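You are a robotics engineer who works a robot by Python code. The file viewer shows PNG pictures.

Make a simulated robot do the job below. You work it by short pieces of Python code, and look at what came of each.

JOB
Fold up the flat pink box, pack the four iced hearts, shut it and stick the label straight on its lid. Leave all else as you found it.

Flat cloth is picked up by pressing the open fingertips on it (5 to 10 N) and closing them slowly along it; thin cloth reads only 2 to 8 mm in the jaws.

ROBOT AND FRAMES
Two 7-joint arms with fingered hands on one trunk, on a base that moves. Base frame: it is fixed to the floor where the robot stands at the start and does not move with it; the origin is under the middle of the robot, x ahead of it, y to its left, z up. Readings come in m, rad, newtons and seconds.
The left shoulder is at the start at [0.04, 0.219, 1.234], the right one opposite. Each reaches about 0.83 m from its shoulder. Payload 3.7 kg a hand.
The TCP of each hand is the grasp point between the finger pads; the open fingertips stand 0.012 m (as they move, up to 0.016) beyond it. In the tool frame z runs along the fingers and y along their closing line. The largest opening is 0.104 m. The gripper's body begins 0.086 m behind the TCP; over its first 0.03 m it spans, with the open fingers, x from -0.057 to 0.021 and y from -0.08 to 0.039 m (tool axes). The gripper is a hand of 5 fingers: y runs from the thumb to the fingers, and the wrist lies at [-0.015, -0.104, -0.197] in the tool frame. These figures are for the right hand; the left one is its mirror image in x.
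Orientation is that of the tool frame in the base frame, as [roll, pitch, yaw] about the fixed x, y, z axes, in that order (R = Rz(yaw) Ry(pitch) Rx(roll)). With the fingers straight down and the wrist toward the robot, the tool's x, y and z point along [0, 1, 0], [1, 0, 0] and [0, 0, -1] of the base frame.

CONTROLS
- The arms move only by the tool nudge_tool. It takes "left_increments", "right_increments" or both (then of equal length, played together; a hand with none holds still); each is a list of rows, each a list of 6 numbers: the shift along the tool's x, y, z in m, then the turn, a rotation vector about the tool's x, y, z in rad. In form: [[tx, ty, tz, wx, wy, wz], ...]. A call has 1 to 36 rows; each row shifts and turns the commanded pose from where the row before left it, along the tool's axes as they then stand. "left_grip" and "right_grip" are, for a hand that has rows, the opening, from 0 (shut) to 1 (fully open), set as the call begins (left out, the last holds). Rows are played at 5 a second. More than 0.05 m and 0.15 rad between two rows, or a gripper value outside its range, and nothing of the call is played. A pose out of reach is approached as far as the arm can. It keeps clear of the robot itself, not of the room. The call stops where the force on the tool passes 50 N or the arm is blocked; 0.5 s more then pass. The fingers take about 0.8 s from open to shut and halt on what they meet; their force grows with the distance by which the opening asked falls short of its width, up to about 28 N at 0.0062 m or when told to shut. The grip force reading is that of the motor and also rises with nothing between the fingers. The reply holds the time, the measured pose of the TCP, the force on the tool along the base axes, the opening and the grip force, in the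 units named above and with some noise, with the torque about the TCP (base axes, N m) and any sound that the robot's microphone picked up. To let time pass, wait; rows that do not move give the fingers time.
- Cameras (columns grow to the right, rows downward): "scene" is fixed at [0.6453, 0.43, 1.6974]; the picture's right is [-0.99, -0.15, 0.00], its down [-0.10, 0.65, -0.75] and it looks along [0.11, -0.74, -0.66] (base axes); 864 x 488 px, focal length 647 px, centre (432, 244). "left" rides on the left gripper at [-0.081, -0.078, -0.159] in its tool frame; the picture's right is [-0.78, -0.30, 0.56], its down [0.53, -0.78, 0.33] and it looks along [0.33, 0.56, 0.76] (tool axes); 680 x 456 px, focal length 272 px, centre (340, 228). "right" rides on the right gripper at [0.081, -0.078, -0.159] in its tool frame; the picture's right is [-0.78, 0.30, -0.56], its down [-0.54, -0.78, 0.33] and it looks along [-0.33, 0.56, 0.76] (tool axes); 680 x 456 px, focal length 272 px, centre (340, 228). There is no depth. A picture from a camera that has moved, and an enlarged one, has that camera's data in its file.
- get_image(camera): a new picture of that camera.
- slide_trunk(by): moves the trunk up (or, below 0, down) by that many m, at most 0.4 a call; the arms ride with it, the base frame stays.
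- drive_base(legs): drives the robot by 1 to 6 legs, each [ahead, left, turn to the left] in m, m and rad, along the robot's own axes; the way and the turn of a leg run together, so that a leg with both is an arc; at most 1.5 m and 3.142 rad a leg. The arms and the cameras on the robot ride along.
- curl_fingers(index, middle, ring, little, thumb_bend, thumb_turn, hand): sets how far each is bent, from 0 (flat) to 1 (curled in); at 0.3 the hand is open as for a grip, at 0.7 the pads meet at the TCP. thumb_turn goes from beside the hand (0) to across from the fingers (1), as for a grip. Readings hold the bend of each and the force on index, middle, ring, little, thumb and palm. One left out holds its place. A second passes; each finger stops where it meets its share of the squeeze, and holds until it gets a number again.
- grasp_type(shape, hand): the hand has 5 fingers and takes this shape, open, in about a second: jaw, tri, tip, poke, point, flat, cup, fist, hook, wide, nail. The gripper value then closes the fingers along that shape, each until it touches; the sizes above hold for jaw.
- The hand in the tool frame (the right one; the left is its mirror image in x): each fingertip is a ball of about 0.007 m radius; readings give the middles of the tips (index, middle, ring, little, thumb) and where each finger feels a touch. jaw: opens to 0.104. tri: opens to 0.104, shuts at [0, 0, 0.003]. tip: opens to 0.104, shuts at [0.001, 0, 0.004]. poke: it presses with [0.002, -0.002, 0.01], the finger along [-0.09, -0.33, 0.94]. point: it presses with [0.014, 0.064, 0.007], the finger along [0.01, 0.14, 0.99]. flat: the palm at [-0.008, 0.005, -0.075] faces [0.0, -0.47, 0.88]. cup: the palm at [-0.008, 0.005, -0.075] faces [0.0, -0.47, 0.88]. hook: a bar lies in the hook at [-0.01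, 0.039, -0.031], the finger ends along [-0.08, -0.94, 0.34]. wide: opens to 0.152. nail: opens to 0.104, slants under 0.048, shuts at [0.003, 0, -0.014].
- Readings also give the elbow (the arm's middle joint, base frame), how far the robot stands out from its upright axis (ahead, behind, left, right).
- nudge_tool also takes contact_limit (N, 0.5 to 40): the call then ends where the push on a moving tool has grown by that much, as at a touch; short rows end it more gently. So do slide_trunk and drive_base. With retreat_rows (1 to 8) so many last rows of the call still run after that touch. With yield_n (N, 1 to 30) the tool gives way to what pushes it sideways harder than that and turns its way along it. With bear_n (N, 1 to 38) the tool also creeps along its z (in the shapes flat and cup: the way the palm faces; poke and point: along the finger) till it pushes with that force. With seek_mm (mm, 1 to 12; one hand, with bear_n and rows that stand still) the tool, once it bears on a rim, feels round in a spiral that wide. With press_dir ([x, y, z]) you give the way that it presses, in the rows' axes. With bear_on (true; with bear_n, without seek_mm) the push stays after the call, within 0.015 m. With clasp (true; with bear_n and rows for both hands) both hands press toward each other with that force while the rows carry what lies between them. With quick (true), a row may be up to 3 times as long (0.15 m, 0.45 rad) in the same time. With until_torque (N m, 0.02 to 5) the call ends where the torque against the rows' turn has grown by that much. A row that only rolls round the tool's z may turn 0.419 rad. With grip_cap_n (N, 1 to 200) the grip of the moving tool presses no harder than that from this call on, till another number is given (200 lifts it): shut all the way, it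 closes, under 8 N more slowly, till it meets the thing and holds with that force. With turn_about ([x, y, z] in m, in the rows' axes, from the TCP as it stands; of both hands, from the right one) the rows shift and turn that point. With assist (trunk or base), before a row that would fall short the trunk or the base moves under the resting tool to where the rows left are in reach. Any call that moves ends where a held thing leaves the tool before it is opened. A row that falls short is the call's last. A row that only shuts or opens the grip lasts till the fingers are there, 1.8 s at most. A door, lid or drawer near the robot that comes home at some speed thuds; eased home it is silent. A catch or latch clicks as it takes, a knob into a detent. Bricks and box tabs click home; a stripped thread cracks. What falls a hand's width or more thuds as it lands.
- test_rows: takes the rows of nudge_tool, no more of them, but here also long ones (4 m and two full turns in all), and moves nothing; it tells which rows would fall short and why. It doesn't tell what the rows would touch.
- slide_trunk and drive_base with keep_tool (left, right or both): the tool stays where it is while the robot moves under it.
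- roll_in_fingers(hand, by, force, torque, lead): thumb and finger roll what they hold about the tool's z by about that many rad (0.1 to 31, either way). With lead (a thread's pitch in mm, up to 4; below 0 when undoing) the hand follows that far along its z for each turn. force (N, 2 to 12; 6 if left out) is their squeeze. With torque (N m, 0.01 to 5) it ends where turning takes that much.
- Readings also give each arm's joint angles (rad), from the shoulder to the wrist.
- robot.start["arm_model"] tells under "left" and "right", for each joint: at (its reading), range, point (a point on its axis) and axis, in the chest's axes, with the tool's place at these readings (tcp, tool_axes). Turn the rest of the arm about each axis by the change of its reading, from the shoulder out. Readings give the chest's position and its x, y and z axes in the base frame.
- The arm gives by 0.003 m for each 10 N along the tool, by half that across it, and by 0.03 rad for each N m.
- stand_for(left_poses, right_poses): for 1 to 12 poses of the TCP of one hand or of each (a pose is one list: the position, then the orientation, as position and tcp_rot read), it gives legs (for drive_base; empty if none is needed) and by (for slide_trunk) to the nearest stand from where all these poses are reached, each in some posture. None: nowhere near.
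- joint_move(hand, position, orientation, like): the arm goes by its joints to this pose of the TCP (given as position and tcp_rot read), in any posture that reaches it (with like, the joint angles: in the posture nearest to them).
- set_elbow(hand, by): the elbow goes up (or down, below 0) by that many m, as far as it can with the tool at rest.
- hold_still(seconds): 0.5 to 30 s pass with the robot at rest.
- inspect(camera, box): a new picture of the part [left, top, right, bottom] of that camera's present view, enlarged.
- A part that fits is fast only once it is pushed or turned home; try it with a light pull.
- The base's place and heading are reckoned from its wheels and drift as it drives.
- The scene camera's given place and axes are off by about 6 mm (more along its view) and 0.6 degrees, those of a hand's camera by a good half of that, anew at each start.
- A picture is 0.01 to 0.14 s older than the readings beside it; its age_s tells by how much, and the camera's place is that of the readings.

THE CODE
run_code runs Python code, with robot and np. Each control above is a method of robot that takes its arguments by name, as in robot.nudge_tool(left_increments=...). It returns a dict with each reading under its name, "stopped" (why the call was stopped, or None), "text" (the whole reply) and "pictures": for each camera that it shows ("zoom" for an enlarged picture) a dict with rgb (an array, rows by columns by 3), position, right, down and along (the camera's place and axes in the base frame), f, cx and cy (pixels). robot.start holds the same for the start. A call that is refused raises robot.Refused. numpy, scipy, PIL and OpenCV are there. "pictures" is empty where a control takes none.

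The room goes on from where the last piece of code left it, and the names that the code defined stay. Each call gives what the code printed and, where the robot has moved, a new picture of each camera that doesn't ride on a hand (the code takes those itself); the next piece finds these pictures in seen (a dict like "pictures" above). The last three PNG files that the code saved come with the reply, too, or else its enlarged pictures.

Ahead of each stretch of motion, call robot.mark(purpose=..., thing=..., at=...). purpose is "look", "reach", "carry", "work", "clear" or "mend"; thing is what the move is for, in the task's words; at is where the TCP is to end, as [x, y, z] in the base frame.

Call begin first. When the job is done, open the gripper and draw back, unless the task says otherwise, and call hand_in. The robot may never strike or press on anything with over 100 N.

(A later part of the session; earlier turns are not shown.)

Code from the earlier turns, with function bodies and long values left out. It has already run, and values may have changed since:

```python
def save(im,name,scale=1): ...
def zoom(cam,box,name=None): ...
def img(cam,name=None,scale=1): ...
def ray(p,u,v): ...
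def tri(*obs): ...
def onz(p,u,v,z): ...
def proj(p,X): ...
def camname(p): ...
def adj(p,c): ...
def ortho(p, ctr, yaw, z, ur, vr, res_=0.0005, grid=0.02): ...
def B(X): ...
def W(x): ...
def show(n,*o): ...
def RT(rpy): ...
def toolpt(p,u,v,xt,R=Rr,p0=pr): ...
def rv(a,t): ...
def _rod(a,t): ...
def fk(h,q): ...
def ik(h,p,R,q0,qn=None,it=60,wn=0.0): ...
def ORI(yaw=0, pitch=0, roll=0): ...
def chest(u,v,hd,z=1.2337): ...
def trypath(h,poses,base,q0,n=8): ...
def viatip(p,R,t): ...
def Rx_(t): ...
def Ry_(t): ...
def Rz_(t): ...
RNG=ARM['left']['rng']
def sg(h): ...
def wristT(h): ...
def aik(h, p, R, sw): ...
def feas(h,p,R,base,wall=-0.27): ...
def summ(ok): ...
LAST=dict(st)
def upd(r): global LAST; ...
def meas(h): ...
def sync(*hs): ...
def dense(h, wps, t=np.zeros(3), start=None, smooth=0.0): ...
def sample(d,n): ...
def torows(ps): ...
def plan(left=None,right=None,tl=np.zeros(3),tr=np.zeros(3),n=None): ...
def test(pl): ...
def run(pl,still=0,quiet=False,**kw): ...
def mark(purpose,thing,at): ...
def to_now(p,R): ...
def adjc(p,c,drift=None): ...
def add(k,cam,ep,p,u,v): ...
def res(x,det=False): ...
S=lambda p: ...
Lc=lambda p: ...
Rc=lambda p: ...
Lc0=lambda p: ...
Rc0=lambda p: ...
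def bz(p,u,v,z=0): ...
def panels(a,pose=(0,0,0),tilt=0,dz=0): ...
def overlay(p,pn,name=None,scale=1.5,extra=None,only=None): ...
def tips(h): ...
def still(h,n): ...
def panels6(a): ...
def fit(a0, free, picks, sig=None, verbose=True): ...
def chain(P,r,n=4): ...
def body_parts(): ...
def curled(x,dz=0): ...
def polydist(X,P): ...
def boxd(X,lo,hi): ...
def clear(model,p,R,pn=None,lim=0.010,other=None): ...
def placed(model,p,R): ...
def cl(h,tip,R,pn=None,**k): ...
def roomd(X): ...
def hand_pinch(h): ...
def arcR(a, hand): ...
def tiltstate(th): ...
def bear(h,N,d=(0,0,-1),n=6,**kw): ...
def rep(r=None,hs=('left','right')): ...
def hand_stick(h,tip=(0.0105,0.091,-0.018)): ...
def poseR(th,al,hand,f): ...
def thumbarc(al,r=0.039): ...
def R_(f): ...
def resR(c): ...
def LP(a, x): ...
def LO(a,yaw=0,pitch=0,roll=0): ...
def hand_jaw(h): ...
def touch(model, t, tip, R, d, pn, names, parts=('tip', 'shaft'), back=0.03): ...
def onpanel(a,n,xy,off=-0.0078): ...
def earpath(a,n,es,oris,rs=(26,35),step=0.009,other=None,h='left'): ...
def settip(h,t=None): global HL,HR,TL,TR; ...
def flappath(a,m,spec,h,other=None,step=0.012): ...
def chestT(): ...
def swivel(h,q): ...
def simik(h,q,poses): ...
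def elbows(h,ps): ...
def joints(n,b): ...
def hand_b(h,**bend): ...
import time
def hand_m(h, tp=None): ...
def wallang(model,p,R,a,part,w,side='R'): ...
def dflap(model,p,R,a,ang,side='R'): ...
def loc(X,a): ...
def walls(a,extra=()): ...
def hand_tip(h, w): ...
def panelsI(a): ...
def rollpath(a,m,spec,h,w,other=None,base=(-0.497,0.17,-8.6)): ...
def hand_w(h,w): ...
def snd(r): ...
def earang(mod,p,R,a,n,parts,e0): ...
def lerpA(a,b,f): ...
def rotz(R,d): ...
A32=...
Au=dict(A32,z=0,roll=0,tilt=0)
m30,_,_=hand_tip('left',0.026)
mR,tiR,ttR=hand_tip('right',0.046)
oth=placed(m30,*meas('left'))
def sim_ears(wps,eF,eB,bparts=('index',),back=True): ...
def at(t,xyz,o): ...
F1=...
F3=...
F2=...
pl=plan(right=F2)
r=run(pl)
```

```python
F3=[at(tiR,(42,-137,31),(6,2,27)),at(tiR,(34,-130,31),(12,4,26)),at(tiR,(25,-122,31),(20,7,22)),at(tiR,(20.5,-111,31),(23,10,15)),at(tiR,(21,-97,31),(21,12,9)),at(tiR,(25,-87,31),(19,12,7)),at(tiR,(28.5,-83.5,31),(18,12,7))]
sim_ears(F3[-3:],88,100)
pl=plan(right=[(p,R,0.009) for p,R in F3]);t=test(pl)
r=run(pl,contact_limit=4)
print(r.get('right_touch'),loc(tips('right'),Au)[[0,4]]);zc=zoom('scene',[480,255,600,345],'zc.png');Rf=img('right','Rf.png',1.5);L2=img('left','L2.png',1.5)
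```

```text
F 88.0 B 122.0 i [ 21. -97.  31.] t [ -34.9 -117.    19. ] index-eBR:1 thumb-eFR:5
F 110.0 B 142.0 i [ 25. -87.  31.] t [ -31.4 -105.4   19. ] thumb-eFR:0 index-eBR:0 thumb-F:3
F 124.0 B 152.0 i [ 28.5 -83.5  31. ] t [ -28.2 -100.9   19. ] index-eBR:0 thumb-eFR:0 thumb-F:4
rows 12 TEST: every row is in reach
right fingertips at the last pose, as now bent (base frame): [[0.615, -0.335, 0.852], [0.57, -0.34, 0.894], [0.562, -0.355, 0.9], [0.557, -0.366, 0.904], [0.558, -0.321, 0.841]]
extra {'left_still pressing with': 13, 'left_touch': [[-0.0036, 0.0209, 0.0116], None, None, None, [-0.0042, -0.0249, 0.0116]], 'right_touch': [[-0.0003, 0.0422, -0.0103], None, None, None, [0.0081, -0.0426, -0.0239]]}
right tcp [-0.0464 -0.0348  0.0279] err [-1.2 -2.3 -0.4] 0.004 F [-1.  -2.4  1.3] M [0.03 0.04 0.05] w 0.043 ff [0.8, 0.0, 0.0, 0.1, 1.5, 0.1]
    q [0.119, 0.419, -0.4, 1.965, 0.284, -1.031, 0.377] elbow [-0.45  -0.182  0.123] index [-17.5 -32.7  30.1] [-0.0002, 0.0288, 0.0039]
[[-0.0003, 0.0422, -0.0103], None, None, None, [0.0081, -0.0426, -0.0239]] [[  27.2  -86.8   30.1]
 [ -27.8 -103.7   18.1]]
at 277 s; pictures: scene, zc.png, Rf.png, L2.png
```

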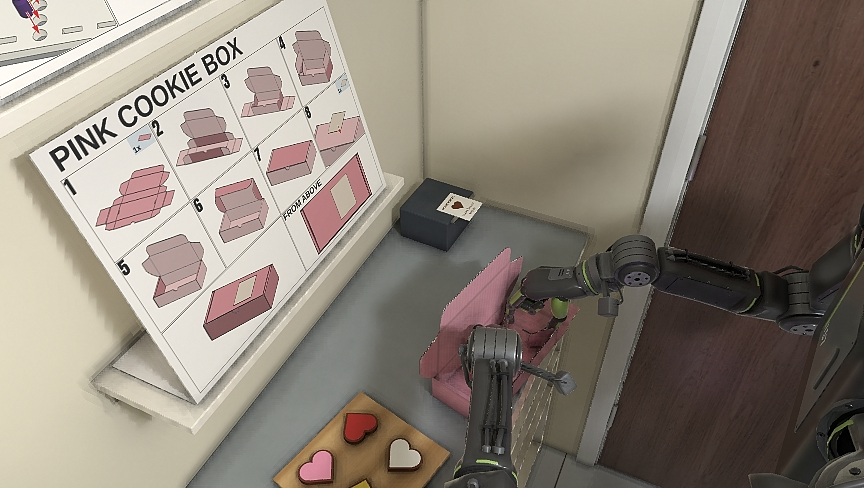

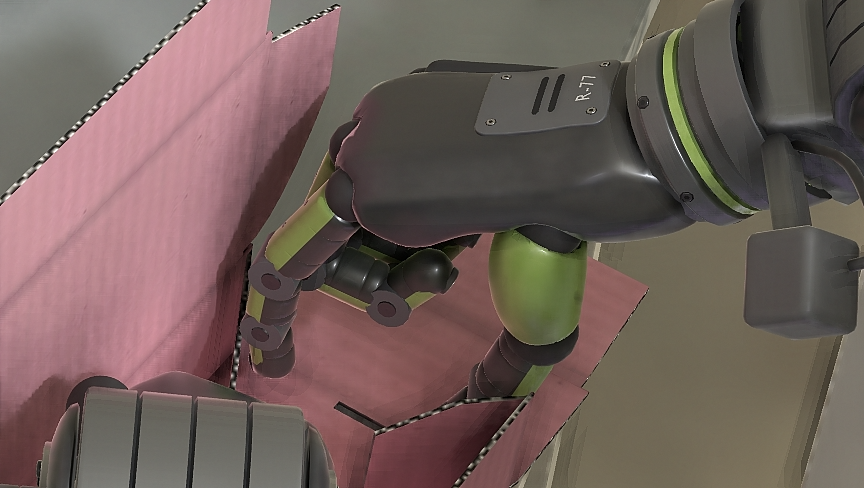

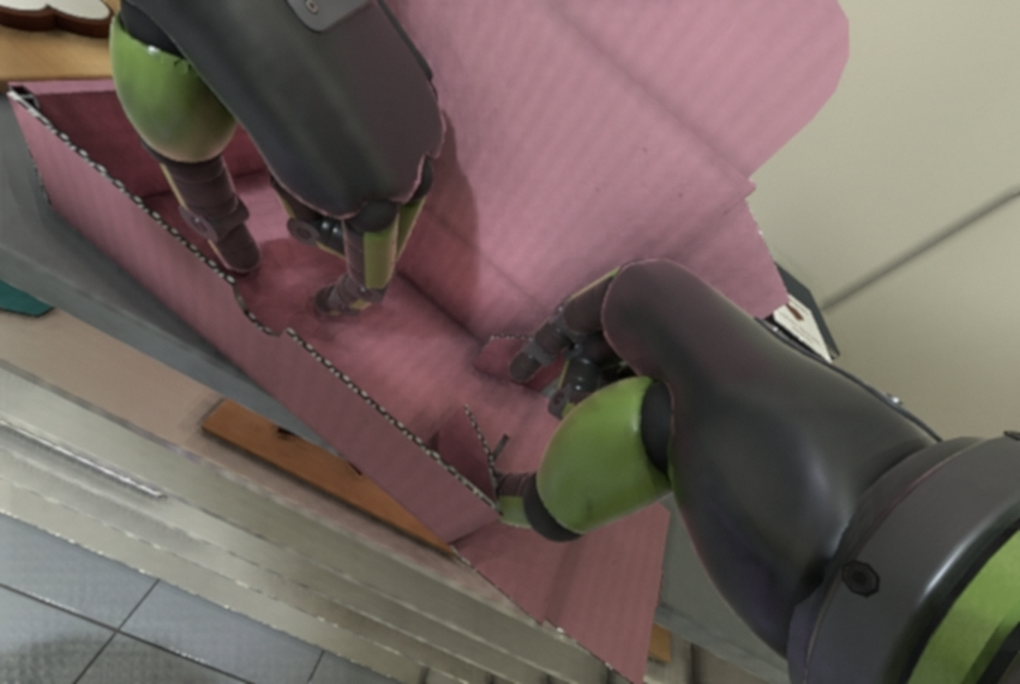

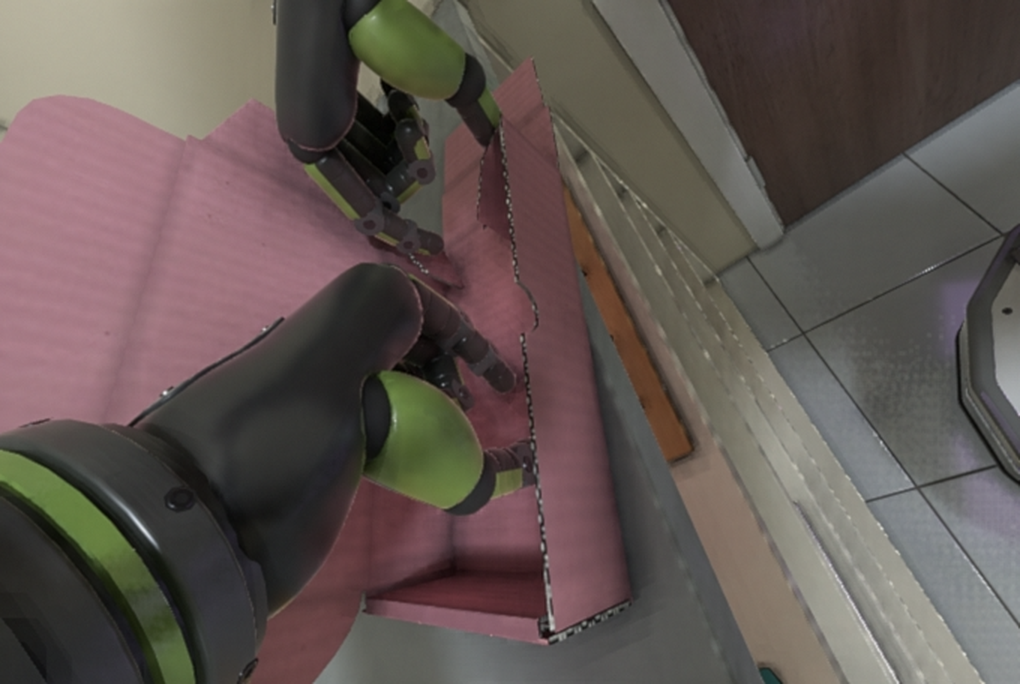

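```python
_ht=hand_tip
def hand_tip(h,w):
    d,ti,tt=_ht('right',w);d={k:v.copy() for k,v in d.items()}
    for n,dy in (('index',0.001),('thumb',-0.004)):
        S_=d[n];zz=S_[:,2];wt=np.exp(-((zz+0.015)/0.012)**2);S_[:,1]+=dy*wt
        dr=S_[-1,:3]-S_[-2,:3];dr/=np.linalg.norm(dr);d[n]=np.vstack([S_[:-1],[*(S_[-1,:3]+dr*0.003),0.0065],S_[-1]])
    if h=='left':
        for k in d: d[k]=d[k]*[-1,1,1,1]
        ti=ti*[-1,1,1];tt=tt*[-1,1,1]
    return d,ti,tt
wR=0.056;Ar=dict(Au,eFR=90,eBR=88,B=89,F=87)
specR=[(0,0,-40,31,(45,55,0),0.006),(15,0,-38,31,(46,54,0),0.010),(32,0,-33,32,(48,51,0),0.012),(50,0,-25,33,(52,47,-2),0.012),(70,0,-15,35,(57,43,-4),0.012),(90,0,-8,37,(62,40,-6),0.012),
       (91,20,-6,36,(66,40,-7),0.007),(91,45,-5,34,(72,38,-8),0.008),(91,70,-4,32,(78,34,-9),0.008),(91,95,-4,31,(83,25,-10),0.006),(91,115,-4,30,(86,15,-10),0.006),(91,135,-4,28,(88,6,-10),0.006)]
oth=placed(hand_tip('left',0.029)[0],*meas('left'))
wpF,tiF=rollpath(Ar,'R',specR,'right',wR,other=oth)
mF,_,ttF=hand_tip('right',wR);mR,tiR,ttR=hand_tip('right',0.044)
out1=[(*at(tiR,(19,-104,33),(21,11,9)),0.012),(*at(tiR,(14,-135,37),(24,12,8)),0.016)]
p1=plan(right=out1)['right'];pn_=panelsI(Ar)
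u0=wpF[0][0]
out2=[(LP(Au,(-20,-175,46)),LO(Au,32,28,4),0.03),(LP(Au,(-64,-203,20)),LO(Au,42,48,0),0.03),(LP(Au,(-64,-207,-14)),LO(Au,45,55,0),0.02),(u0+[0,0,-0.006],wpF[0][1],0.014)]
p2=sample(dense('right',out2,tiF,start=p1[-1]),12)
for p,R in p2: print(loc(p+R@tiF,Au),clear(mF,p,R,pn_,0.01))
p3=sample(dense('right',wpF,tiF,start=p2[-1]),36)
elbows('right',p1+p2);elbows('right',p1+p2+p3[:18]);elbows('right',p1+p2+p3)
```

```text
0 0 tip [ -40.  -192.   -22.3] gap 21 thumb [ -68.1 -220.9  -79. ] index-iR:-0 [ -30,  50] 0.68 [ -30,  70] 1.08 
15 0 tip [ -38.  -194.4    1.8] gap 20 thumb [ -66.3 -224.4  -54.2] index-iR:-0 [ -25,  50] 0.70 [ -25,  65] 1.00 
32 0 tip [ -33. -190.   29.] gap 19 thumb [ -62.2 -223.2  -24.8] index-iR:-0 [ -20,  55] 0.77 [ -20,  60] 0.95 
50 0 tip [ -25.  -172.7   58.3] gap 13 thumb [ -52.7 -211.8    7.8] index-iR:-0 [ -20,  55] 0.87 [ -20,  55] 0.87 
70 0 tip [ -15.  -144.9   81.2] gap 9 thumb [ -39.7 -189.9   34.2] index-iR:-0 [ -25,  50] 0.79 [ -25,  50] 0.79 
90 0 tip [  -8.  -113.5   91.7] gap 8 thumb [ -28.6 -163.3   47.6] index-iR:-0 [ -30,  50] 0.77 [ -30,  50] 0.77 
91 20 tip [ -6.  -98.3  91.2] gap 9 thumb [ -22.4 -149.7   47.2] index-iR:-0 [ -30,  50] 0.82 [ -30,  50] 0.82 
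91 45 tip [ -5.  -83.2  83.6] gap 9 thumb [ -15.9 -137.6   41.6] index-iR:-0 [ -30,  50] 0.89 [ -30,  50] 0.89 
91 70 tip [ -4.  -72.9  71.2] gap 10 thumb [  -9.7 -130.9   33.2] index-iR:-0 [ -30,  50] 0.96 [ -30,  50] 0.96 
91 95 tip [ -4.  -67.8  55.4] gap 9 thumb [  -6.2 -131.3   26.9] index-iR:-0 [ -30,  50] 0.95 [ -30,  50] 0.95 
91 115 tip [ -4.  -68.5  44.6] gap 9 thumb [  -5.2 -136.    27.4] index-iR:-0 [ -25,  55] 0.91 [ -25,  55] 0.91 
91 135 tip [ -4.  -73.7  35.3] gap 9 thumb [  -4.7 -143.    28.7] index-iR:-0 [ -25,  55] 0.88 [ -25,  55] 0.88 
[  19.3 -132.9   38.3] 
[   6.3 -146.8   40.8] 
[  -6.6 -160.7   43.4] 
[ -19.6 -174.6   45.9] 
[ -31.  -182.    39.5] 
[ -42.4 -189.3   32.7] 
[ -53.8 -196.5   26. ] 
[ -64.  -203.2   18.3] 
[ -64.  -205.     2.9] index-iR:9
[ -64.  -206.8  -12.6] 
[ -56.5 -202.3  -18.5] 
[ -48.2 -197.2  -23.4] index-iR:6
[ -40.  -192.   -28.3] index-iR:4
right elbow v min -0.331 max -0.180, wrist v min -0.271; last q [ 0.1   0.88 -0.96  1.24  0.48  0.92  0.28] swivel 88
right elbow v min -0.345 max -0.180, wrist v min -0.272; last q [ 0.57  1.16 -1.21  1.75  0.18  0.4   0.69] swivel 90
right elbow v min -0.345 max -0.180, wrist v min -0.272; last q [ 1.58  0.79 -2.25  1.64 -0.6   0.33  1.6 ] swivel 118
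at 277 s; pictures: none, as the robot has not moved
```

```python
print(RNG)
def elb(h,ps,q0=None):
    c,Rc_=chestT();qs=simik(h,LAST[h+'_joint angles'] if q0 is None else q0,[(Rc_.T@(p-c),Rc_.T@R) for p,R in ps])
    E=np.array([c+Rc_@fk(h,q)[2][3] for q in qs]);Wr=np.array([c+Rc_@fk(h,q)[2][5] for q in qs]);return np.array(qs),E,Wr
q,E,Wr=elb('right',p1+p2+p3)
for k in range(0,len(q),3): print(k,np.round(q[k],2),np.round(E[k],3),np.round(Wr[k],3))
```

```text
[[-1.1519  2.9671]
 [-0.4014  2.5656]
 [-2.5656  2.5656]
 [ 0.0349  2.5133]
 [-2.8623  2.8623]
 [-2.0071  2.0071]
 [-3.002   3.002 ]]
0 [ 0.13  0.41 -0.4   1.96  0.28 -1.04  0.38] [-0.451 -0.18   0.124] [-0.185 -0.081  0.196]
3 [ 0.09  0.57 -0.34  1.98  0.53 -0.97  0.28] [-0.469 -0.224  0.145] [-0.197 -0.131  0.201]
6 [-0.04  0.7  -0.28  2.01  0.64 -0.75  0.17] [-0.51  -0.252  0.165] [-0.23  -0.165  0.188]
9 [-0.27  0.99 -0.36  1.95  0.89 -0.04 -0.07] [-0.557 -0.307  0.234] [-0.298 -0.215  0.131]
12 [-0.09  1.11 -0.83  1.65  0.69  0.67  0.1 ] [-0.529 -0.328  0.258] [-0.337 -0.257  0.048]
15 [ 0.04  0.94 -0.94  1.31  0.51  0.93  0.25] [-0.504 -0.3    0.212] [-0.324 -0.269 -0.017]
18 [ 0.1   0.88 -0.96  1.24  0.48  0.92  0.28] [-0.49  -0.289  0.2  ] [-0.305 -0.262 -0.027]
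21 [ 0.09  0.94 -0.95  1.34  0.5   0.87  0.28] [-0.495 -0.302  0.215] [-0.303 -0.266 -0.004]
24 [ 0.11  1.03 -0.94  1.47  0.51  0.77  0.3 ] [-0.497 -0.319  0.239] [-0.294 -0.271  0.032]
27 [ 0.17  1.11 -0.96  1.59  0.48  0.65  0.36] [-0.492 -0.333  0.262] [-0.278 -0.27   0.072]
30 [ 0.28  1.16 -1.02  1.68  0.4   0.54  0.45] [-0.481 -0.341  0.279] [-0.256 -0.263  0.108]
33 [ 0.45  1.17 -1.12  1.73  0.27  0.44  0.59] [-0.463 -0.345  0.291] [-0.231 -0.251  0.137]
36 [ 0.63  1.15 -1.26  1.75  0.13  0.38  0.74] [-0.439 -0.345  0.297] [-0.206 -0.234  0.157]
39 [ 0.74  1.1  -1.35  1.7   0.04  0.44  0.81] [-0.418 -0.34   0.296] [-0.185 -0.228  0.157]
42 [ 0.88  1.04 -1.48  1.61 -0.09  0.51  0.92] [-0.389 -0.333  0.301] [-0.157 -0.223  0.159]
45 [ 1.03  0.98 -1.63  1.57 -0.23  0.52  1.05] [-0.362 -0.327  0.313] [-0.134 -0.214  0.168]
48 [ 1.2   0.94 -1.81  1.58 -0.37  0.47  1.22] [-0.339 -0.322  0.335] [-0.119 -0.199  0.185]
51 [ 1.39  0.88 -2.02  1.61 -0.5   0.4   1.41] [-0.315 -0.314  0.366] [-0.11  -0.181  0.204]
54 [ 1.58  0.79 -2.25  1.64 -0.6   0.33  1.6 ] [-0.288 -0.298  0.402] [-0.103 -0.162  0.22 ]
at 277 s; pictures: none, as the robot has not moved
```

```python
rng=np.random.default_rng(0);res=[]
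q1,_,_=elb('right',p1)
for it in range(60):
    o3=(rng.uniform(25,65),rng.uniform(5,30),rng.uniform(0,35));o4=(rng.uniform(35,65),rng.uniform(28,50),rng.uniform(0,35));o5=(rng.uniform(35,55),rng.uniform(48,56),rng.uniform(0,30))
    o2=[(LP(Au,(-20,-170,46)),LO(Au,*o3),0.03),(LP(Au,(-64,-198,20)),LO(Au,*o4),0.03),(LP(Au,(-64,-203,-18)),LO(Au,*o5),0.02)]
    d=dense('right',o2,tiF,start=p1[-1]);ps=sample(d,int(np.ceil(d[-1][2])))
    q,E,Wr=elb('right',ps,q1[-1])
    res.append((E[:,1].min(),Wr[:,1].min(),len(ps),np.round(o3),np.round(o4),np.round(o5),np.round(q[-1],2),np.abs(q[:,5]).min()))
res=[x for x in res if x[1]>-0.285];res.sort(key=lambda x:-x[0])
for x in res[:12]: print('%.3f %.3f'%x[:2],*x[2:7],'%.2f'%x[7])
```

```text
-0.291 -0.278 11 [44. 27. 33.] [46. 41. 11.] [47. 51. 12.] [-0.27  0.39  0.17  1.36  2.23 -1.02 -1.8 ] 0.59
-0.300 -0.281 12 [54. 21. 21.] [37. 33. 20.] [43. 56. 28.] [-0.28  0.32  0.18  1.31  2.34 -1.02 -1.66] 0.55
-0.302 -0.273 13 [48. 12. 24.] [41. 49. 13.] [37. 53. 28.] [-0.34  0.28  0.21  1.42  2.29 -0.9  -1.63] 0.66
-0.304 -0.281 14 [58. 20. 17.] [43. 30.  1.] [47. 50. 29.] [-0.26  0.47  0.07  1.34  2.34 -0.98 -1.55] 0.38
-0.306 -0.284 15 [64. 20. 11.] [41. 43.  7.] [47. 53. 29.] [-0.26  0.44  0.07  1.3   2.39 -1.01 -1.62] 0.62
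-0.308 -0.275 11 [56. 26.  9.] [40. 32. 15.] [45. 50. 23.] [-0.28  0.46  0.08  1.37  2.33 -0.95 -1.64] 0.47
-0.308 -0.263 12 [48.  7. 14.] [37. 38. 15.] [43. 53.  4.] [-0.29  0.31  0.23  1.39  2.21 -1.02 -1.96] 0.50
-0.309 -0.276 10 [41. 12. 10.] [46. 41. 18.] [42. 53. 20.] [-0.3   0.35  0.16  1.37  2.32 -0.96 -1.75] 0.51
-0.312 -0.278 15 [60. 27.  2.] [41. 42. 28.] [47. 50.  4.] [-0.29  0.46  0.09  1.4   2.31 -0.94 -1.96] 0.50
-0.317 -0.276 15 [50. 12.  1.] [35. 46. 32.] [47. 54. 16.] [-0.24  0.37  0.17  1.3   2.28 -1.08 -1.79] 0.45
-0.319 -0.243 10 [45. 25.  8.] [37. 40.  7.] [36. 54. 25.] [-0.35  0.3   0.17  1.41  2.38 -0.87 -1.75] 0.32
-0.328 -0.279 10 [38. 25.  8.] [46. 37. 19.] [37. 51.  0.] [-0.37  0.31  0.19  1.5   2.27 -0.84 -2.06] 0.17
at 277 s; pictures: none, as the robot has not moved
```

```python
def mkpath(x):
    o2=[(LP(Au,(14,-135,38)),LO(Au,*x[0:3]),0.02),(LP(Au,(-20,-170,48)),LO(Au,*x[3:6]),0.03),(LP(Au,(-64,-198,20)),LO(Au,*x[6:9]),0.03),(LP(Au,(-64,-203,-18)),LO(Au,*x[9:12]),0.02)]
    d=dense('right',o2,tiF,start=pA[-1]);return sample(d,int(np.ceil(d[-1][2])))
pA=plan(right=out1[:1])['right'];qA=elb('right',pA)[0][-1]
def cost(x,v=False):
    ps=mkpath(x);q,E,Wr=elb('right',ps,qA)
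    c=200*max(0,-0.25-E[:,1].min())+200*max(0,-0.27-Wr[:,1].min())+0.15*len(ps)+(5 if q[-1][5]>0 else 0)+0.05*np.abs(x[9:12]-[42,53,12]).sum()+3*max(0,0.6-np.abs(q[:,5]).min())
    if v: print('elbow %.3f wrist %.3f rows %d'%(E[:,1].min(),Wr[:,1].min(),len(ps)),np.round(x),np.round(q[-1],2))
    return c
t0=time.time();x=np.array([18,10,22,25,20,40,35,38,32,42,52,18.]);bc=cost(x,True);sg=7
while time.time()-t0<40:
    y=x+rng.normal(0,sg,12)*(rng.random(12)<0.4);c=cost(y)
    if c<bc: x,bc=y,c
cost(x,True);xbest=x
```

```text
elbow -0.263 wrist -0.260 rows 11 [18. 10. 22. 25. 20. 40. 35. 38. 32. 42. 52. 18.] [-0.29  0.27  0.27  1.39  2.15 -1.02 -1.69]
elbow -0.248 wrist -0.260 rows 13 [17. -2. 19. 16.  8. 36. 35. 34. 33. 41. 52. 12.] [-0.29  0.22  0.32  1.41  2.08 -1.05 -1.77]
at 277 s; pictures: none, as the robot has not moved
```

```python
x=np.array([18,3,20,18,11,38,35,35,33,42,52,14.]);cost(x,True)
specR[0]=(0,0,-40,31,(43,53,10),0.006);specR[1]=(15,0,-38,31,(45,53,7),0.010);specR[2]=(32,0,-33,32,(48,51,3),0.012)
wpF,tiF=rollpath(Ar,'R',specR[:3],'right',wR,other=oth);wpF+=rollpath(Ar,'R',specR[3:],'right',wR,other=oth)[0]
u0=wpF[0][0]
o1=[(*at(tiR,(19,-104,33),(19,9,10)),0.012),(*at(tiR,(14,-135,38),x[0:3]),0.02)]
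pl1=plan(right=o1)
o2=[(LP(Au,(-20,-170,48)),LO(Au,*x[3:6]),0.03),(LP(Au,(-64,-198,20)),LO(Au,*x[6:9]),0.03),(LP(Au,(-65,-204,-18)),LO(Au,*x[9:12]),0.02),(u0+[0,0,-0.005],wpF[0][1],0.014)]
d=dense('right',o2,tiF,start=pl1['right'][-1]);p2=sample(d,int(np.ceil(d[-1][2])))
for p,R in p2: print(loc(p+R@tiF,Au),clear(mF,p,R,pn_,0.01))
p3=sample(dense('right',wpF,tiF,start=p2[-1]),36)
q,E,Wr=elb('right',pl1['right']+p2+p3)
for k in range(0,len(q),4): print(k,np.round(q[k],2),np.round(E[k],3),np.round(Wr[k],3))
```

```text
elbow -0.252 wrist -0.260 rows 12 [18.  3. 20. 18. 11. 38. 35. 35. 33. 42. 52. 14.] [-0.28  0.24  0.31  1.4   2.1  -1.05 -1.73]
Traceback (most recent call last):
  File "code149", line 3, in <module>
    wpF,tiF=rollpath(Ar,'R',specR[:3],'right',wR,other=oth);wpF+=rollpath(Ar,'R',specR[3:],'right',wR,other=oth)[0]
            ~~~~~~~~^^^^^^^^^^^^^^^^^^^^^^^^^^^^^^^^^^^^^^^
  File "code94", line 30, in rollpath
    print(th,ph,'tip',loc(tp,a),'gap %.0f'%(1000*np.linalg.norm(tip-tp)),'thumb',loc(p+R@tt,a),clear(mod,p,R,pn,0.007,other),summ(feas(h,p,R,base)))
                                                                                                                                  ~~~~^^^^^^^^^^^^
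  File "code14", line 30, in feas
    for k,(q,E,Wp) in enumerate(aik(h,Rc_.T@(np.array(p)-c),Rc_.T@R,sw)):
                                ~~~^^^^^^^^^^^^^^^^^^^^^^^^^^^^^^^^^^^^
  File "code14", line 12, in aik
    s_=sg(h);Sx=np.array([0.0376,0.219*s_,0]);Wp=p+R@wristT(h);d=Wp-Sx;L=np.linalg.norm(d)
TypeError: 'int' object is not callable
at 277 s; pictures: none, as the robot has not moved
```

```python
sg=lambda h:1 if h=='left' else -1
wpF,tiF=rollpath(Ar,'R',specR,'right',wR,other=oth)
u0=wpF[0][0]
o1=[(*at(tiR,(19,-104,33),(19,9,10)),0.012),(*at(tiR,(14,-135,38),x[0:3]),0.02)]
pl1=plan(right=o1)
o2=[(LP(Au,(-20,-170,48)),LO(Au,*x[3:6]),0.03),(LP(Au,(-64,-198,20)),LO(Au,*x[6:9]),0.03),(LP(Au,(-65,-204,-18)),LO(Au,*x[9:12]),0.02),(u0+[0,0,-0.005],wpF[0][1],0.014)]
d=dense('right',o2,tiF,start=pl1['right'][-1]);p2=sample(d,int(np.ceil(d[-1][2])))
for p,R in p2: print(loc(p+R@tiF,Au),clear(mF,p,R,pn_,0.01))
p3=sample(dense('right',wpF,tiF,start=p2[-1]),36)
q,E,Wr=elb('right',pl1['right']+p2+p3)
for k in range(0,len(q),4): print(k,np.round(q[k],2),np.round(E[k],3),np.round(Wr[k],3))
```

```text
0 0 tip [ -40.  -192.   -25.3] gap 24 thumb [ -77.1 -214.2  -79.8] index-iR:-0 [ -20,  50] 0.68 [ -20,  70] 1.06 
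15 0 tip [ -38.  -194.7    0.3] gap 22 thumb [ -72.3 -220.2  -54.6] index-iR:-0 [ -20,  50] 0.70 [ -20,  65] 0.99 
32 0 tip [ -33.  -189.8   29.5] gap 19 thumb [ -64.3 -221.   -24.3] index-iR:-0 [ -20,  55] 0.77 [ -20,  60] 0.96 
50 0 tip [ -25.  -172.7   58.3] gap 13 thumb [ -52.7 -211.8    7.8] index-iR:-0 [ -20,  55] 0.87 [ -20,  55] 0.87 
70 0 tip [ -15.  -144.9   81.2] gap 9 thumb [ -39.7 -189.9   34.2] index-iR:-0 [ -25,  50] 0.79 [ -25,  50] 0.79 
90 0 tip [  -8.  -113.5   91.7] gap 8 thumb [ -28.6 -163.3   47.6] index-iR:-0 [ -30,  50] 0.77 [ -30,  50] 0.77 
91 20 tip [ -6.  -98.3  91.2] gap 9 thumb [ -22.4 -149.7   47.2] index-iR:-0 [ -30,  50] 0.82 [ -30,  50] 0.82 
91 45 tip [ -5.  -83.2  83.6] gap 9 thumb [ -15.9 -137.6   41.6] index-iR:-0 [ -30,  50] 0.89 [ -30,  50] 0.89 
91 70 tip [ -4.  -72.9  71.2] gap 10 thumb [  -9.7 -130.9   33.2] index-iR:-0 [ -30,  50] 0.96 [ -30,  50] 0.96 
91 95 tip [ -4.  -67.8  55.4] gap 9 thumb [  -6.2 -131.3   26.9] index-iR:-0 [ -30,  50] 0.95 [ -30,  50] 0.95 
91 115 tip [ -4.  -68.5  44.6] gap 9 thumb [  -5.2 -136.    27.4] index-iR:-0 [ -25,  55] 0.91 [ -25,  55] 0.91 
91 135 tip [ -4.  -73.7  35.3] gap 9 thumb [  -4.7 -143.    28.7] index-iR:-0 [ -25,  55] 0.88 [ -25,  55] 0.88 
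[  19.6 -133.3   38.4] 
[   5.7 -146.2   41.8] 
[  -8.1 -159.    45.1] 
[ -22.1 -171.4   46.6] 
[ -37.1 -180.9   37.1] 
[ -52.  -190.4   27.6] 
[ -64.1 -198.3   18.1] 
[ -64.3 -199.9    8.2] 
[ -64.6 -201.4   -1.6] index-iR:10
[ -64.8 -203.   -11.5] 
[ -61.3 -202.2  -19.8] 
[ -50.7 -197.1  -25. ] index-iR:8
[ -40.  -192.   -30.3] index-iR:4
0 [ 0.13  0.41 -0.4   1.96  0.28 -1.04  0.38] [-0.451 -0.18   0.124] [-0.185 -0.081  0.196]
4 [ 0.15  0.6  -0.27  1.9   0.8  -1.08  0.29] [-0.456 -0.235  0.154] [-0.177 -0.17   0.215]
8 [-0.18  0.68 -0.02  1.9   1.31 -0.78  0.03] [-0.543 -0.247  0.166] [-0.25  -0.236  0.169]
12 [-0.37  0.39  0.22  1.65  1.96 -0.83 -1.2 ] [-0.595 -0.164  0.134] [-0.329 -0.26   0.055]
16 [-0.23  0.23  0.3   1.33  2.08 -1.07 -1.79] [-0.55  -0.123  0.108] [-0.322 -0.258 -0.017]
20 [-0.2   0.24  0.29  1.33  2.07 -1.07 -1.81] [-0.541 -0.126  0.107] [-0.308 -0.26  -0.01 ]
24 [-0.21  0.3   0.27  1.47  2.02 -1.04 -1.73] [-0.547 -0.143  0.113] [-0.295 -0.27   0.031]
28 [-0.2   0.38  0.21  1.62  1.92 -0.98 -1.61] [-0.545 -0.169  0.121] [-0.272 -0.269  0.083]
32 [-0.13  0.47  0.12  1.72  1.81 -0.95 -1.45] [-0.527 -0.194  0.13 ] [-0.24  -0.256  0.128]
36 [-0.02  0.51  0.    1.75  1.7  -0.95 -1.34] [-0.498 -0.208  0.135] [-0.206 -0.235  0.157]
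40 [ 0.08  0.5  -0.07  1.67  1.71 -1.04 -1.4 ] [-0.469 -0.208  0.136] [-0.177 -0.227  0.157]
44 [ 0.22  0.51 -0.19  1.56  1.67 -1.14 -1.44] [-0.432 -0.213  0.144] [-0.139 -0.218  0.162]
48 [ 0.31  0.54 -0.3   1.58  1.52 -1.18 -1.33] [-0.41  -0.224  0.156] [-0.119 -0.199  0.184]
52 [ 0.39  0.56 -0.41  1.62  1.35 -1.23 -1.18] [-0.392 -0.232  0.168] [-0.107 -0.175  0.21 ]
at 277 s; pictures: none, as the robot has not moved
```

```python
mark('reach','right side flap of the box',p2[-1][0])
t=test({'right':pl1['right']+p2[1:]})
if 'every row' in t['text']:
    r=run(pl1,quiet=True)
    if not r.get('stopped'):
        k=6;r=run({'right':p2[:k+1]},right_grip=wR/0.104)
        if not r.get('stopped') and B(LAST['right_elbow'])[1]>-0.27: r=run({'right':p2[k:]})
print(r.get('right_touch'),loc(tips('right'),Au)[[0,4]]);zc=zoom('scene',[480,255,620,355],'zc.png');Rf=img('right','Rf.png',1.5);L2=img('left','L2.png',1.5)
```

```text
rows 16 TEST: every row is in reach
right fingertips at the last pose, as now bent (base frame): [[0.499, -0.395, 0.787], [0.443, -0.418, 0.79], [0.438, -0.436, 0.79], [0.435, -0.448, 0.791], [0.462, -0.395, 0.741]]
extra {'left_still pressing with': 13, 'left_touch': [[-0.0031, 0.0227, 0.0121], None, None, None, [-0.0039, -0.0262, 0.012]]}
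extra {'left_still pressing with': 13, 'left_touch': [[-0.0022, 0.0223, 0.0118], None, None, None, [-0.004, -0.0262, 0.0125]]}
right tcp [-0.1628 -0.1235  0.0038] err [-0.4  0.6  0.7] 0.005 F [1.1 0.6 0.7] M [ 0.02 -0.02  0.05] w 0.0554 ff [0.0, 0.1, 0.0, 0.0, 0.0, 0.0]
    q [-0.394, 0.457, 0.194, 1.735, 1.874, -0.787, -0.965] elbow [-0.599 -0.182  0.146] index [-130.5 -120.1   18.2] [-0.0002, 0.0352, 0.0043]
extra {'left_still pressing with': 13, 'left_touch': [[-0.0021, 0.0231, 0.0115], None, None, None, [-0.0039, -0.0257, 0.0119]]}
right tcp [-0.1292 -0.1274 -0.0535] err [-0.3  0.9  1.8] 0.005 F [ 0.3 -0.3  0.5] M [-0.01  0.04  0.02] w 0.0554 ff [0.1, 0.0, 0.1, 0.1, 0.0, 0.0]
    q [-0.185, 0.204, 0.316, 1.297, 2.046, -1.087, -1.822] elbow [-0.533 -0.115  0.105] index [-105.5 -119.2  -28.4] [-0.0002, 0.0352, 0.0043]
None [[ -39.1 -191.   -28.4]
 [ -77.7 -213.4  -83.5]]
at 282 s; pictures: scene, zc.png, Rf.png, L2.png
```

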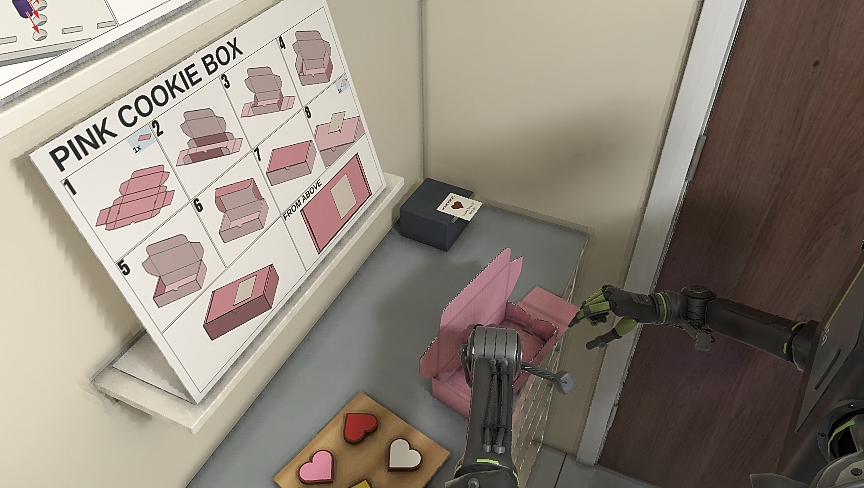

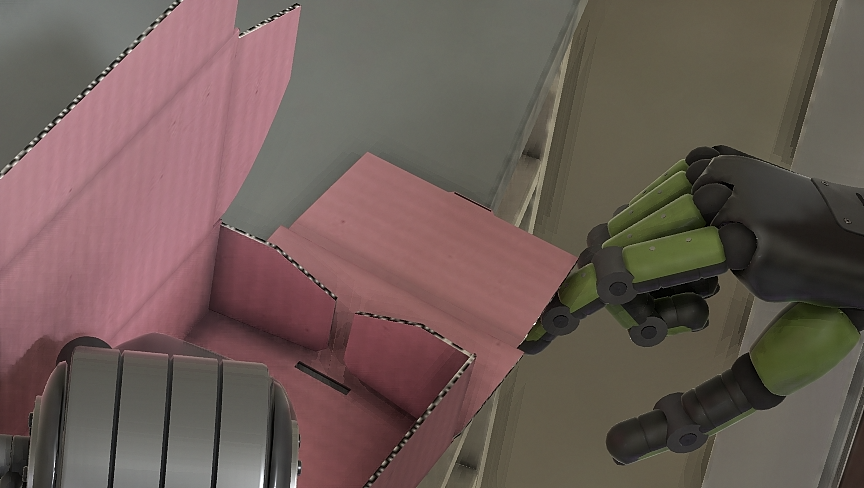

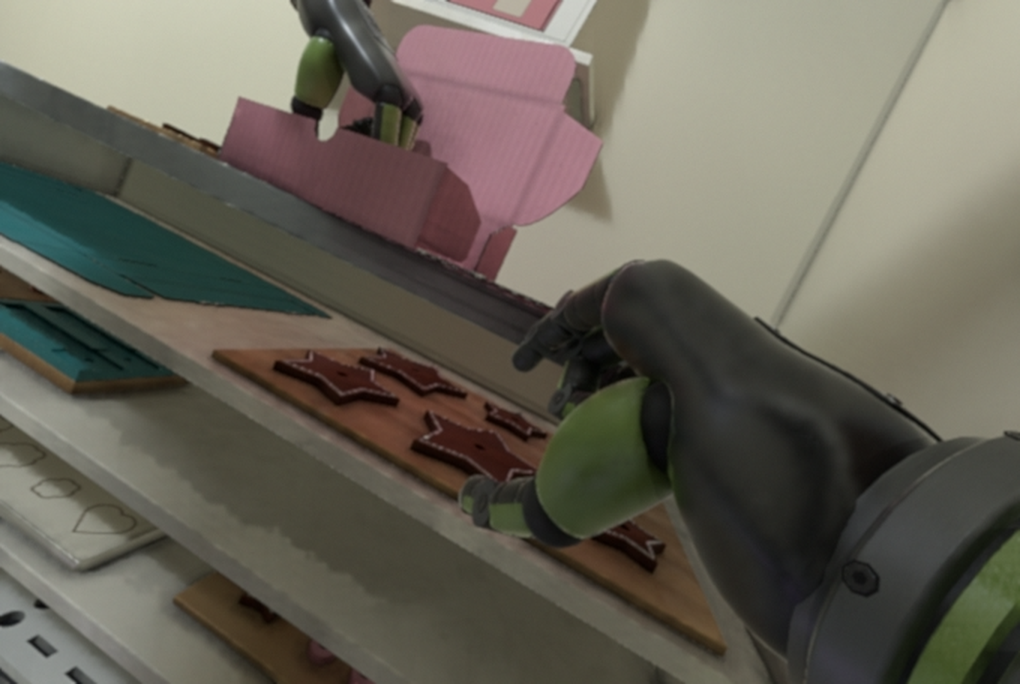

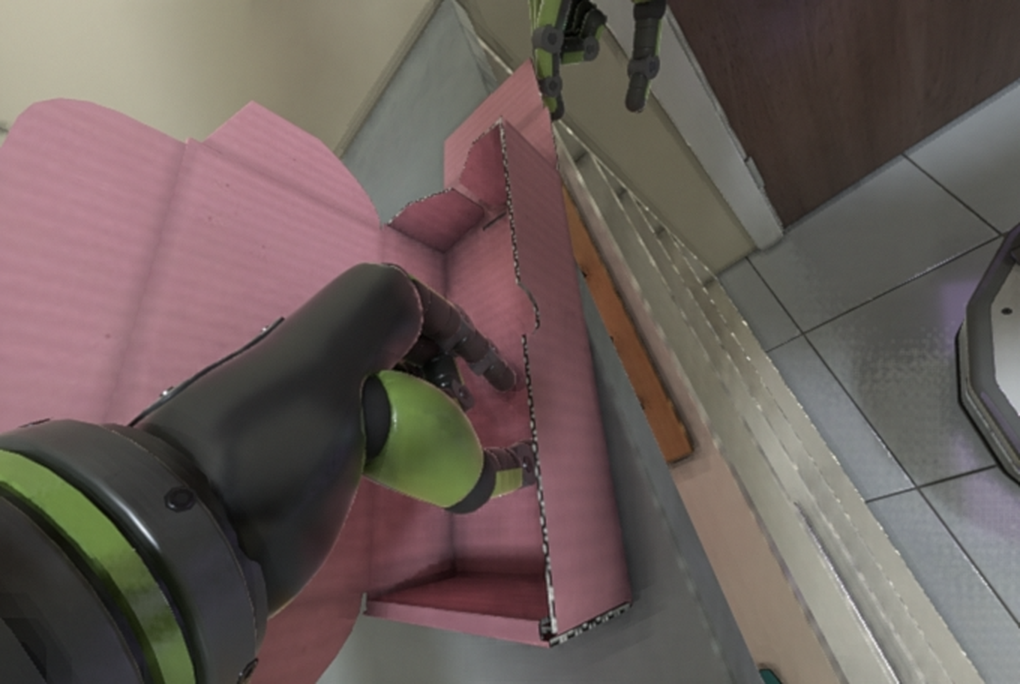

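```python
picks=[(S(zc),1.0,[('eBR',3,336,298),('eBR',4,271,244),('B',(-103.5,50.5),220,221),('iR',2,367,152),('iR',3,578,257),('dR',5,299,5),('eFR',3,355,314),('eFR',4,422,324),('F',(-103.5,50.5),474,355),('base',(0,-101.3),323,378),('B',(-103.5,0),210,310)]),
       (Lc(L2),1.5,[('F',(-103.5,50.5),501,121),('F',(103.5,50.5),551,635),('eBR',3,452,188),('iR',3,532,60),('dR',5,252,101)])]
A33=fit(A32,['u','v','yaw','B','F','eBR','eFR'],picks,sig={'yaw':5,'B':5,'F':5})
print(loc(tips('right'),A33)[[0,4]])
if abs(A33['u']-Au['u'])<3.5 and abs(A33['v']-Au['v'])<3.5 and min(A33['eBR'],A33['eFR'])>78:
    pl=plan(right=wpF[:4],tr=tiF);t=test(pl)
    mark('work','right side flap of the box (raise it)',pl['right'][-1][0])
    r=run(pl,still=1);print(r.get('right_touch'),loc(tips('right'),Au)[[0,4]])
    zc=zoom('scene',[480,255,620,355],'zc.png');Rf=img('right','Rf.png',1.5);L2=img('left','L2.png',1.5)
```

```text
resid mm iR 3 [-0.6  3. ]
  resid mm dR 5 [-0.5 -2.2]
  resid mm F (-103.5, 50.5) [ 0.6 -3.4]
  resid mm iR 3 [ 2.3 -1.7]
  resid mm dR 5 [-0.7 -3.1]
fit {'u': '-24.0±1.1', 'v': '58.2±0.7', 'yaw': '-12.9±0.4', 'B': '90.5±0.6', 'F': '87.1±1.3', 'eBR': '81.1±2.0', 'eFR': '84.1±2.3'} rms 1.33
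[[ -39.9 -191.1  -28.4]
 [ -78.5 -213.5  -83.5]]
rows 9 TEST: every row is in reach
right fingertips at the last pose, as now bent (base frame): [[0.526, -0.385, 0.88], [0.47, -0.417, 0.887], [0.468, -0.435, 0.891], [0.467, -0.447, 0.895], [0.481, -0.405, 0.829]]
extra {'left_still pressing with': 13, 'left_touch': [[-0.0032, 0.0233, 0.0118], None, None, None, [-0.0033, -0.0244, 0.0118]], 'right_touch': [[0.0054, 0.0465, -0.0096], None, None, None, None]}
right tcp [-0.107  -0.1205  0.0371] err [-0.   1.5  1.4] 0.006 F [-0.2 -0.7 -0.1] M [ 0.03 -0.    0.03] w 0.0582 ff [0.4, 0.0, 0.0, 0.0, 0.0, 0.0]
    q [-0.194, 0.386, 0.218, 1.658, 1.881, -0.988, -1.58] elbow [-0.544 -0.17   0.121] index [ -86.5 -102.3   59.9] [0.0004, 0.0354, 0.0045]
[[0.0054, 0.0465, -0.0096], None, None, None, None] [[ -24.4 -170.2   59.9]
 [ -52.8 -210.7    8.8]]
at 285 s; pictures: scene, zc.png, Rf.png, L2.png
```

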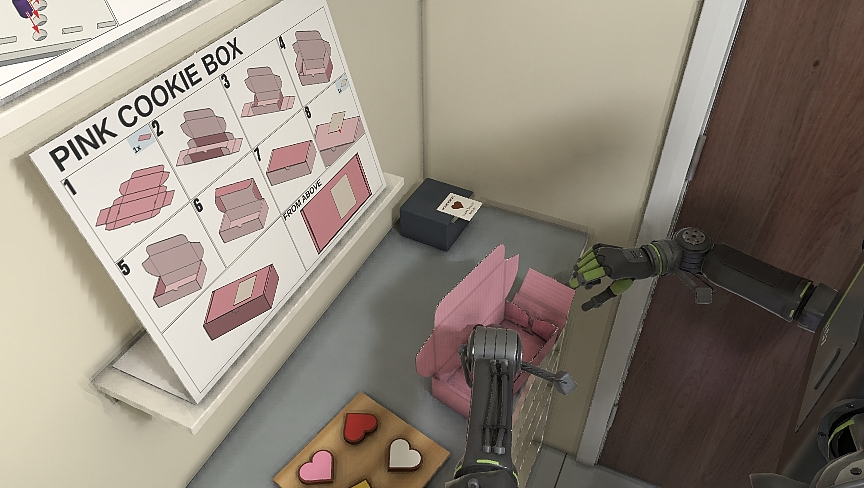

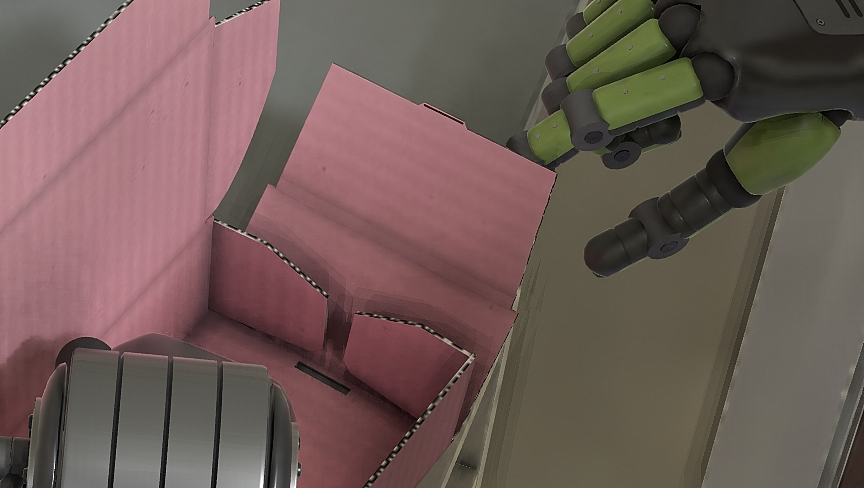

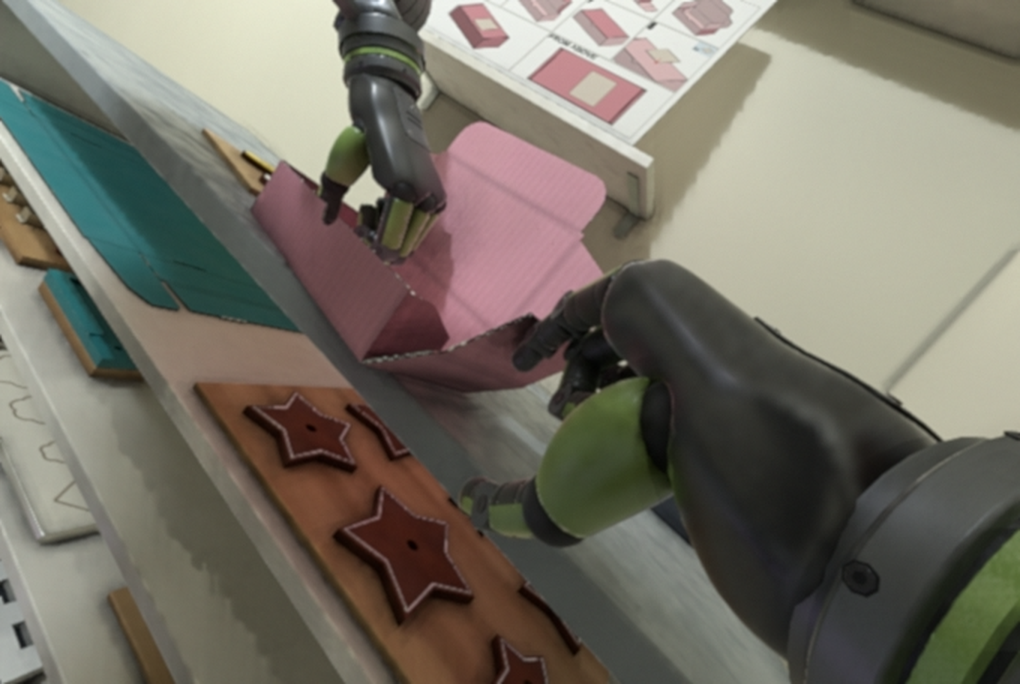

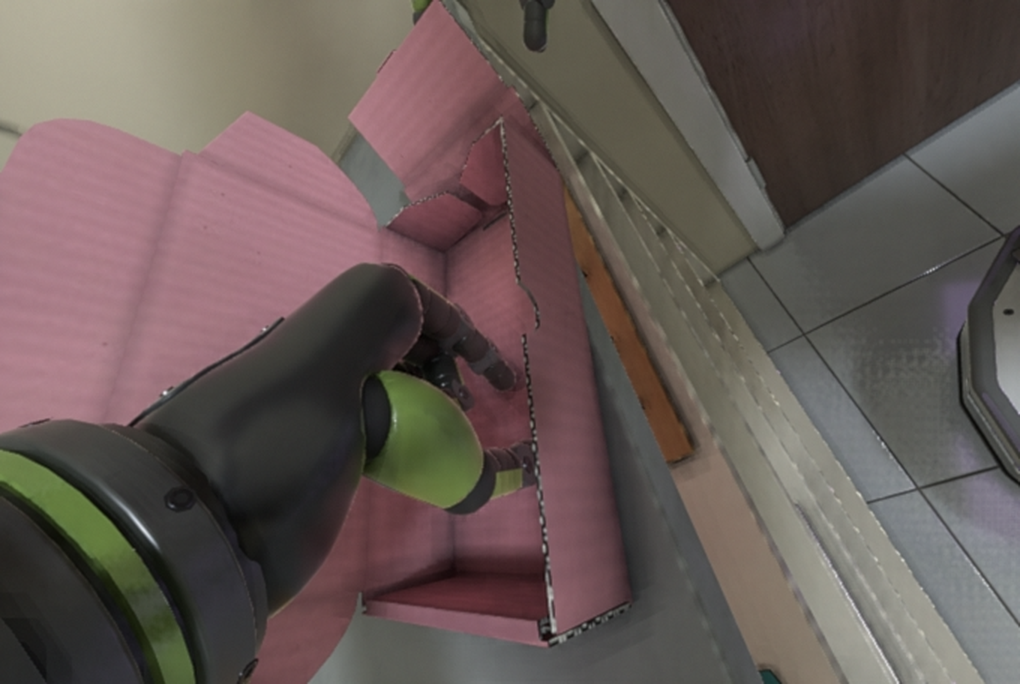

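```python
pl=plan(right=wpF[4:9],tr=tiF);t=test(pl)
mark('work','right side wall of the box (stand it up and fold its spine)',pl['right'][-1][0])
r=run(pl,still=2);print(r.get('right_touch'),loc(tips('right'),Au)[[0,4]])
zc=zoom('scene',[480,255,620,355],'zc.png');Rf=img('right','Rf.png',1.5);L2=zoom('left',[230,30,420,200],'L2.png')
```

```text
rows 13 TEST: every row is in reach
right fingertips at the last pose, as now bent (base frame): [[0.594, -0.309, 0.892], [0.557, -0.358, 0.915], [0.563, -0.373, 0.923], [0.568, -0.383, 0.929], [0.559, -0.357, 0.855]]
extra {'left_mean force': [-0.57, -0.13, 11.91], 'left_still pressing with': 13, 'left_touch': [[-0.0032, 0.023, 0.0115], None, None, None, [-0.0031, -0.0254, 0.0125]], 'right_mean force': [-0.2, -0.52, 0.85], 'right_touch': [[0.0035, 0.0396, 0.0122], None, None, None, None]}
right tcp [-0.0543 -0.0401  0.0558] err [0.5 0.8 0.6] 0.005 F [ 0.2 -0.4  0.8] M [ 0.03 -0.02  0.04] w 0.0583 ff [0.9, 0.0, 0.0, 0.0, 0.1, 0.0]
    q [0.202, 0.489, -0.159, 1.578, 1.658, -1.154, -1.429] elbow [-0.435 -0.207  0.142] index [-43.1 -10.1  72.9] [0.0, 0.0362, 0.0035]
[[0.0035, 0.0396, 0.0122], None, None, None, None] [[  -2.8  -70.6   72.9]
 [  -9.3 -130.4   33.5]]
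at 288 s; pictures: scene, zc.png, Rf.png, L2.png
```

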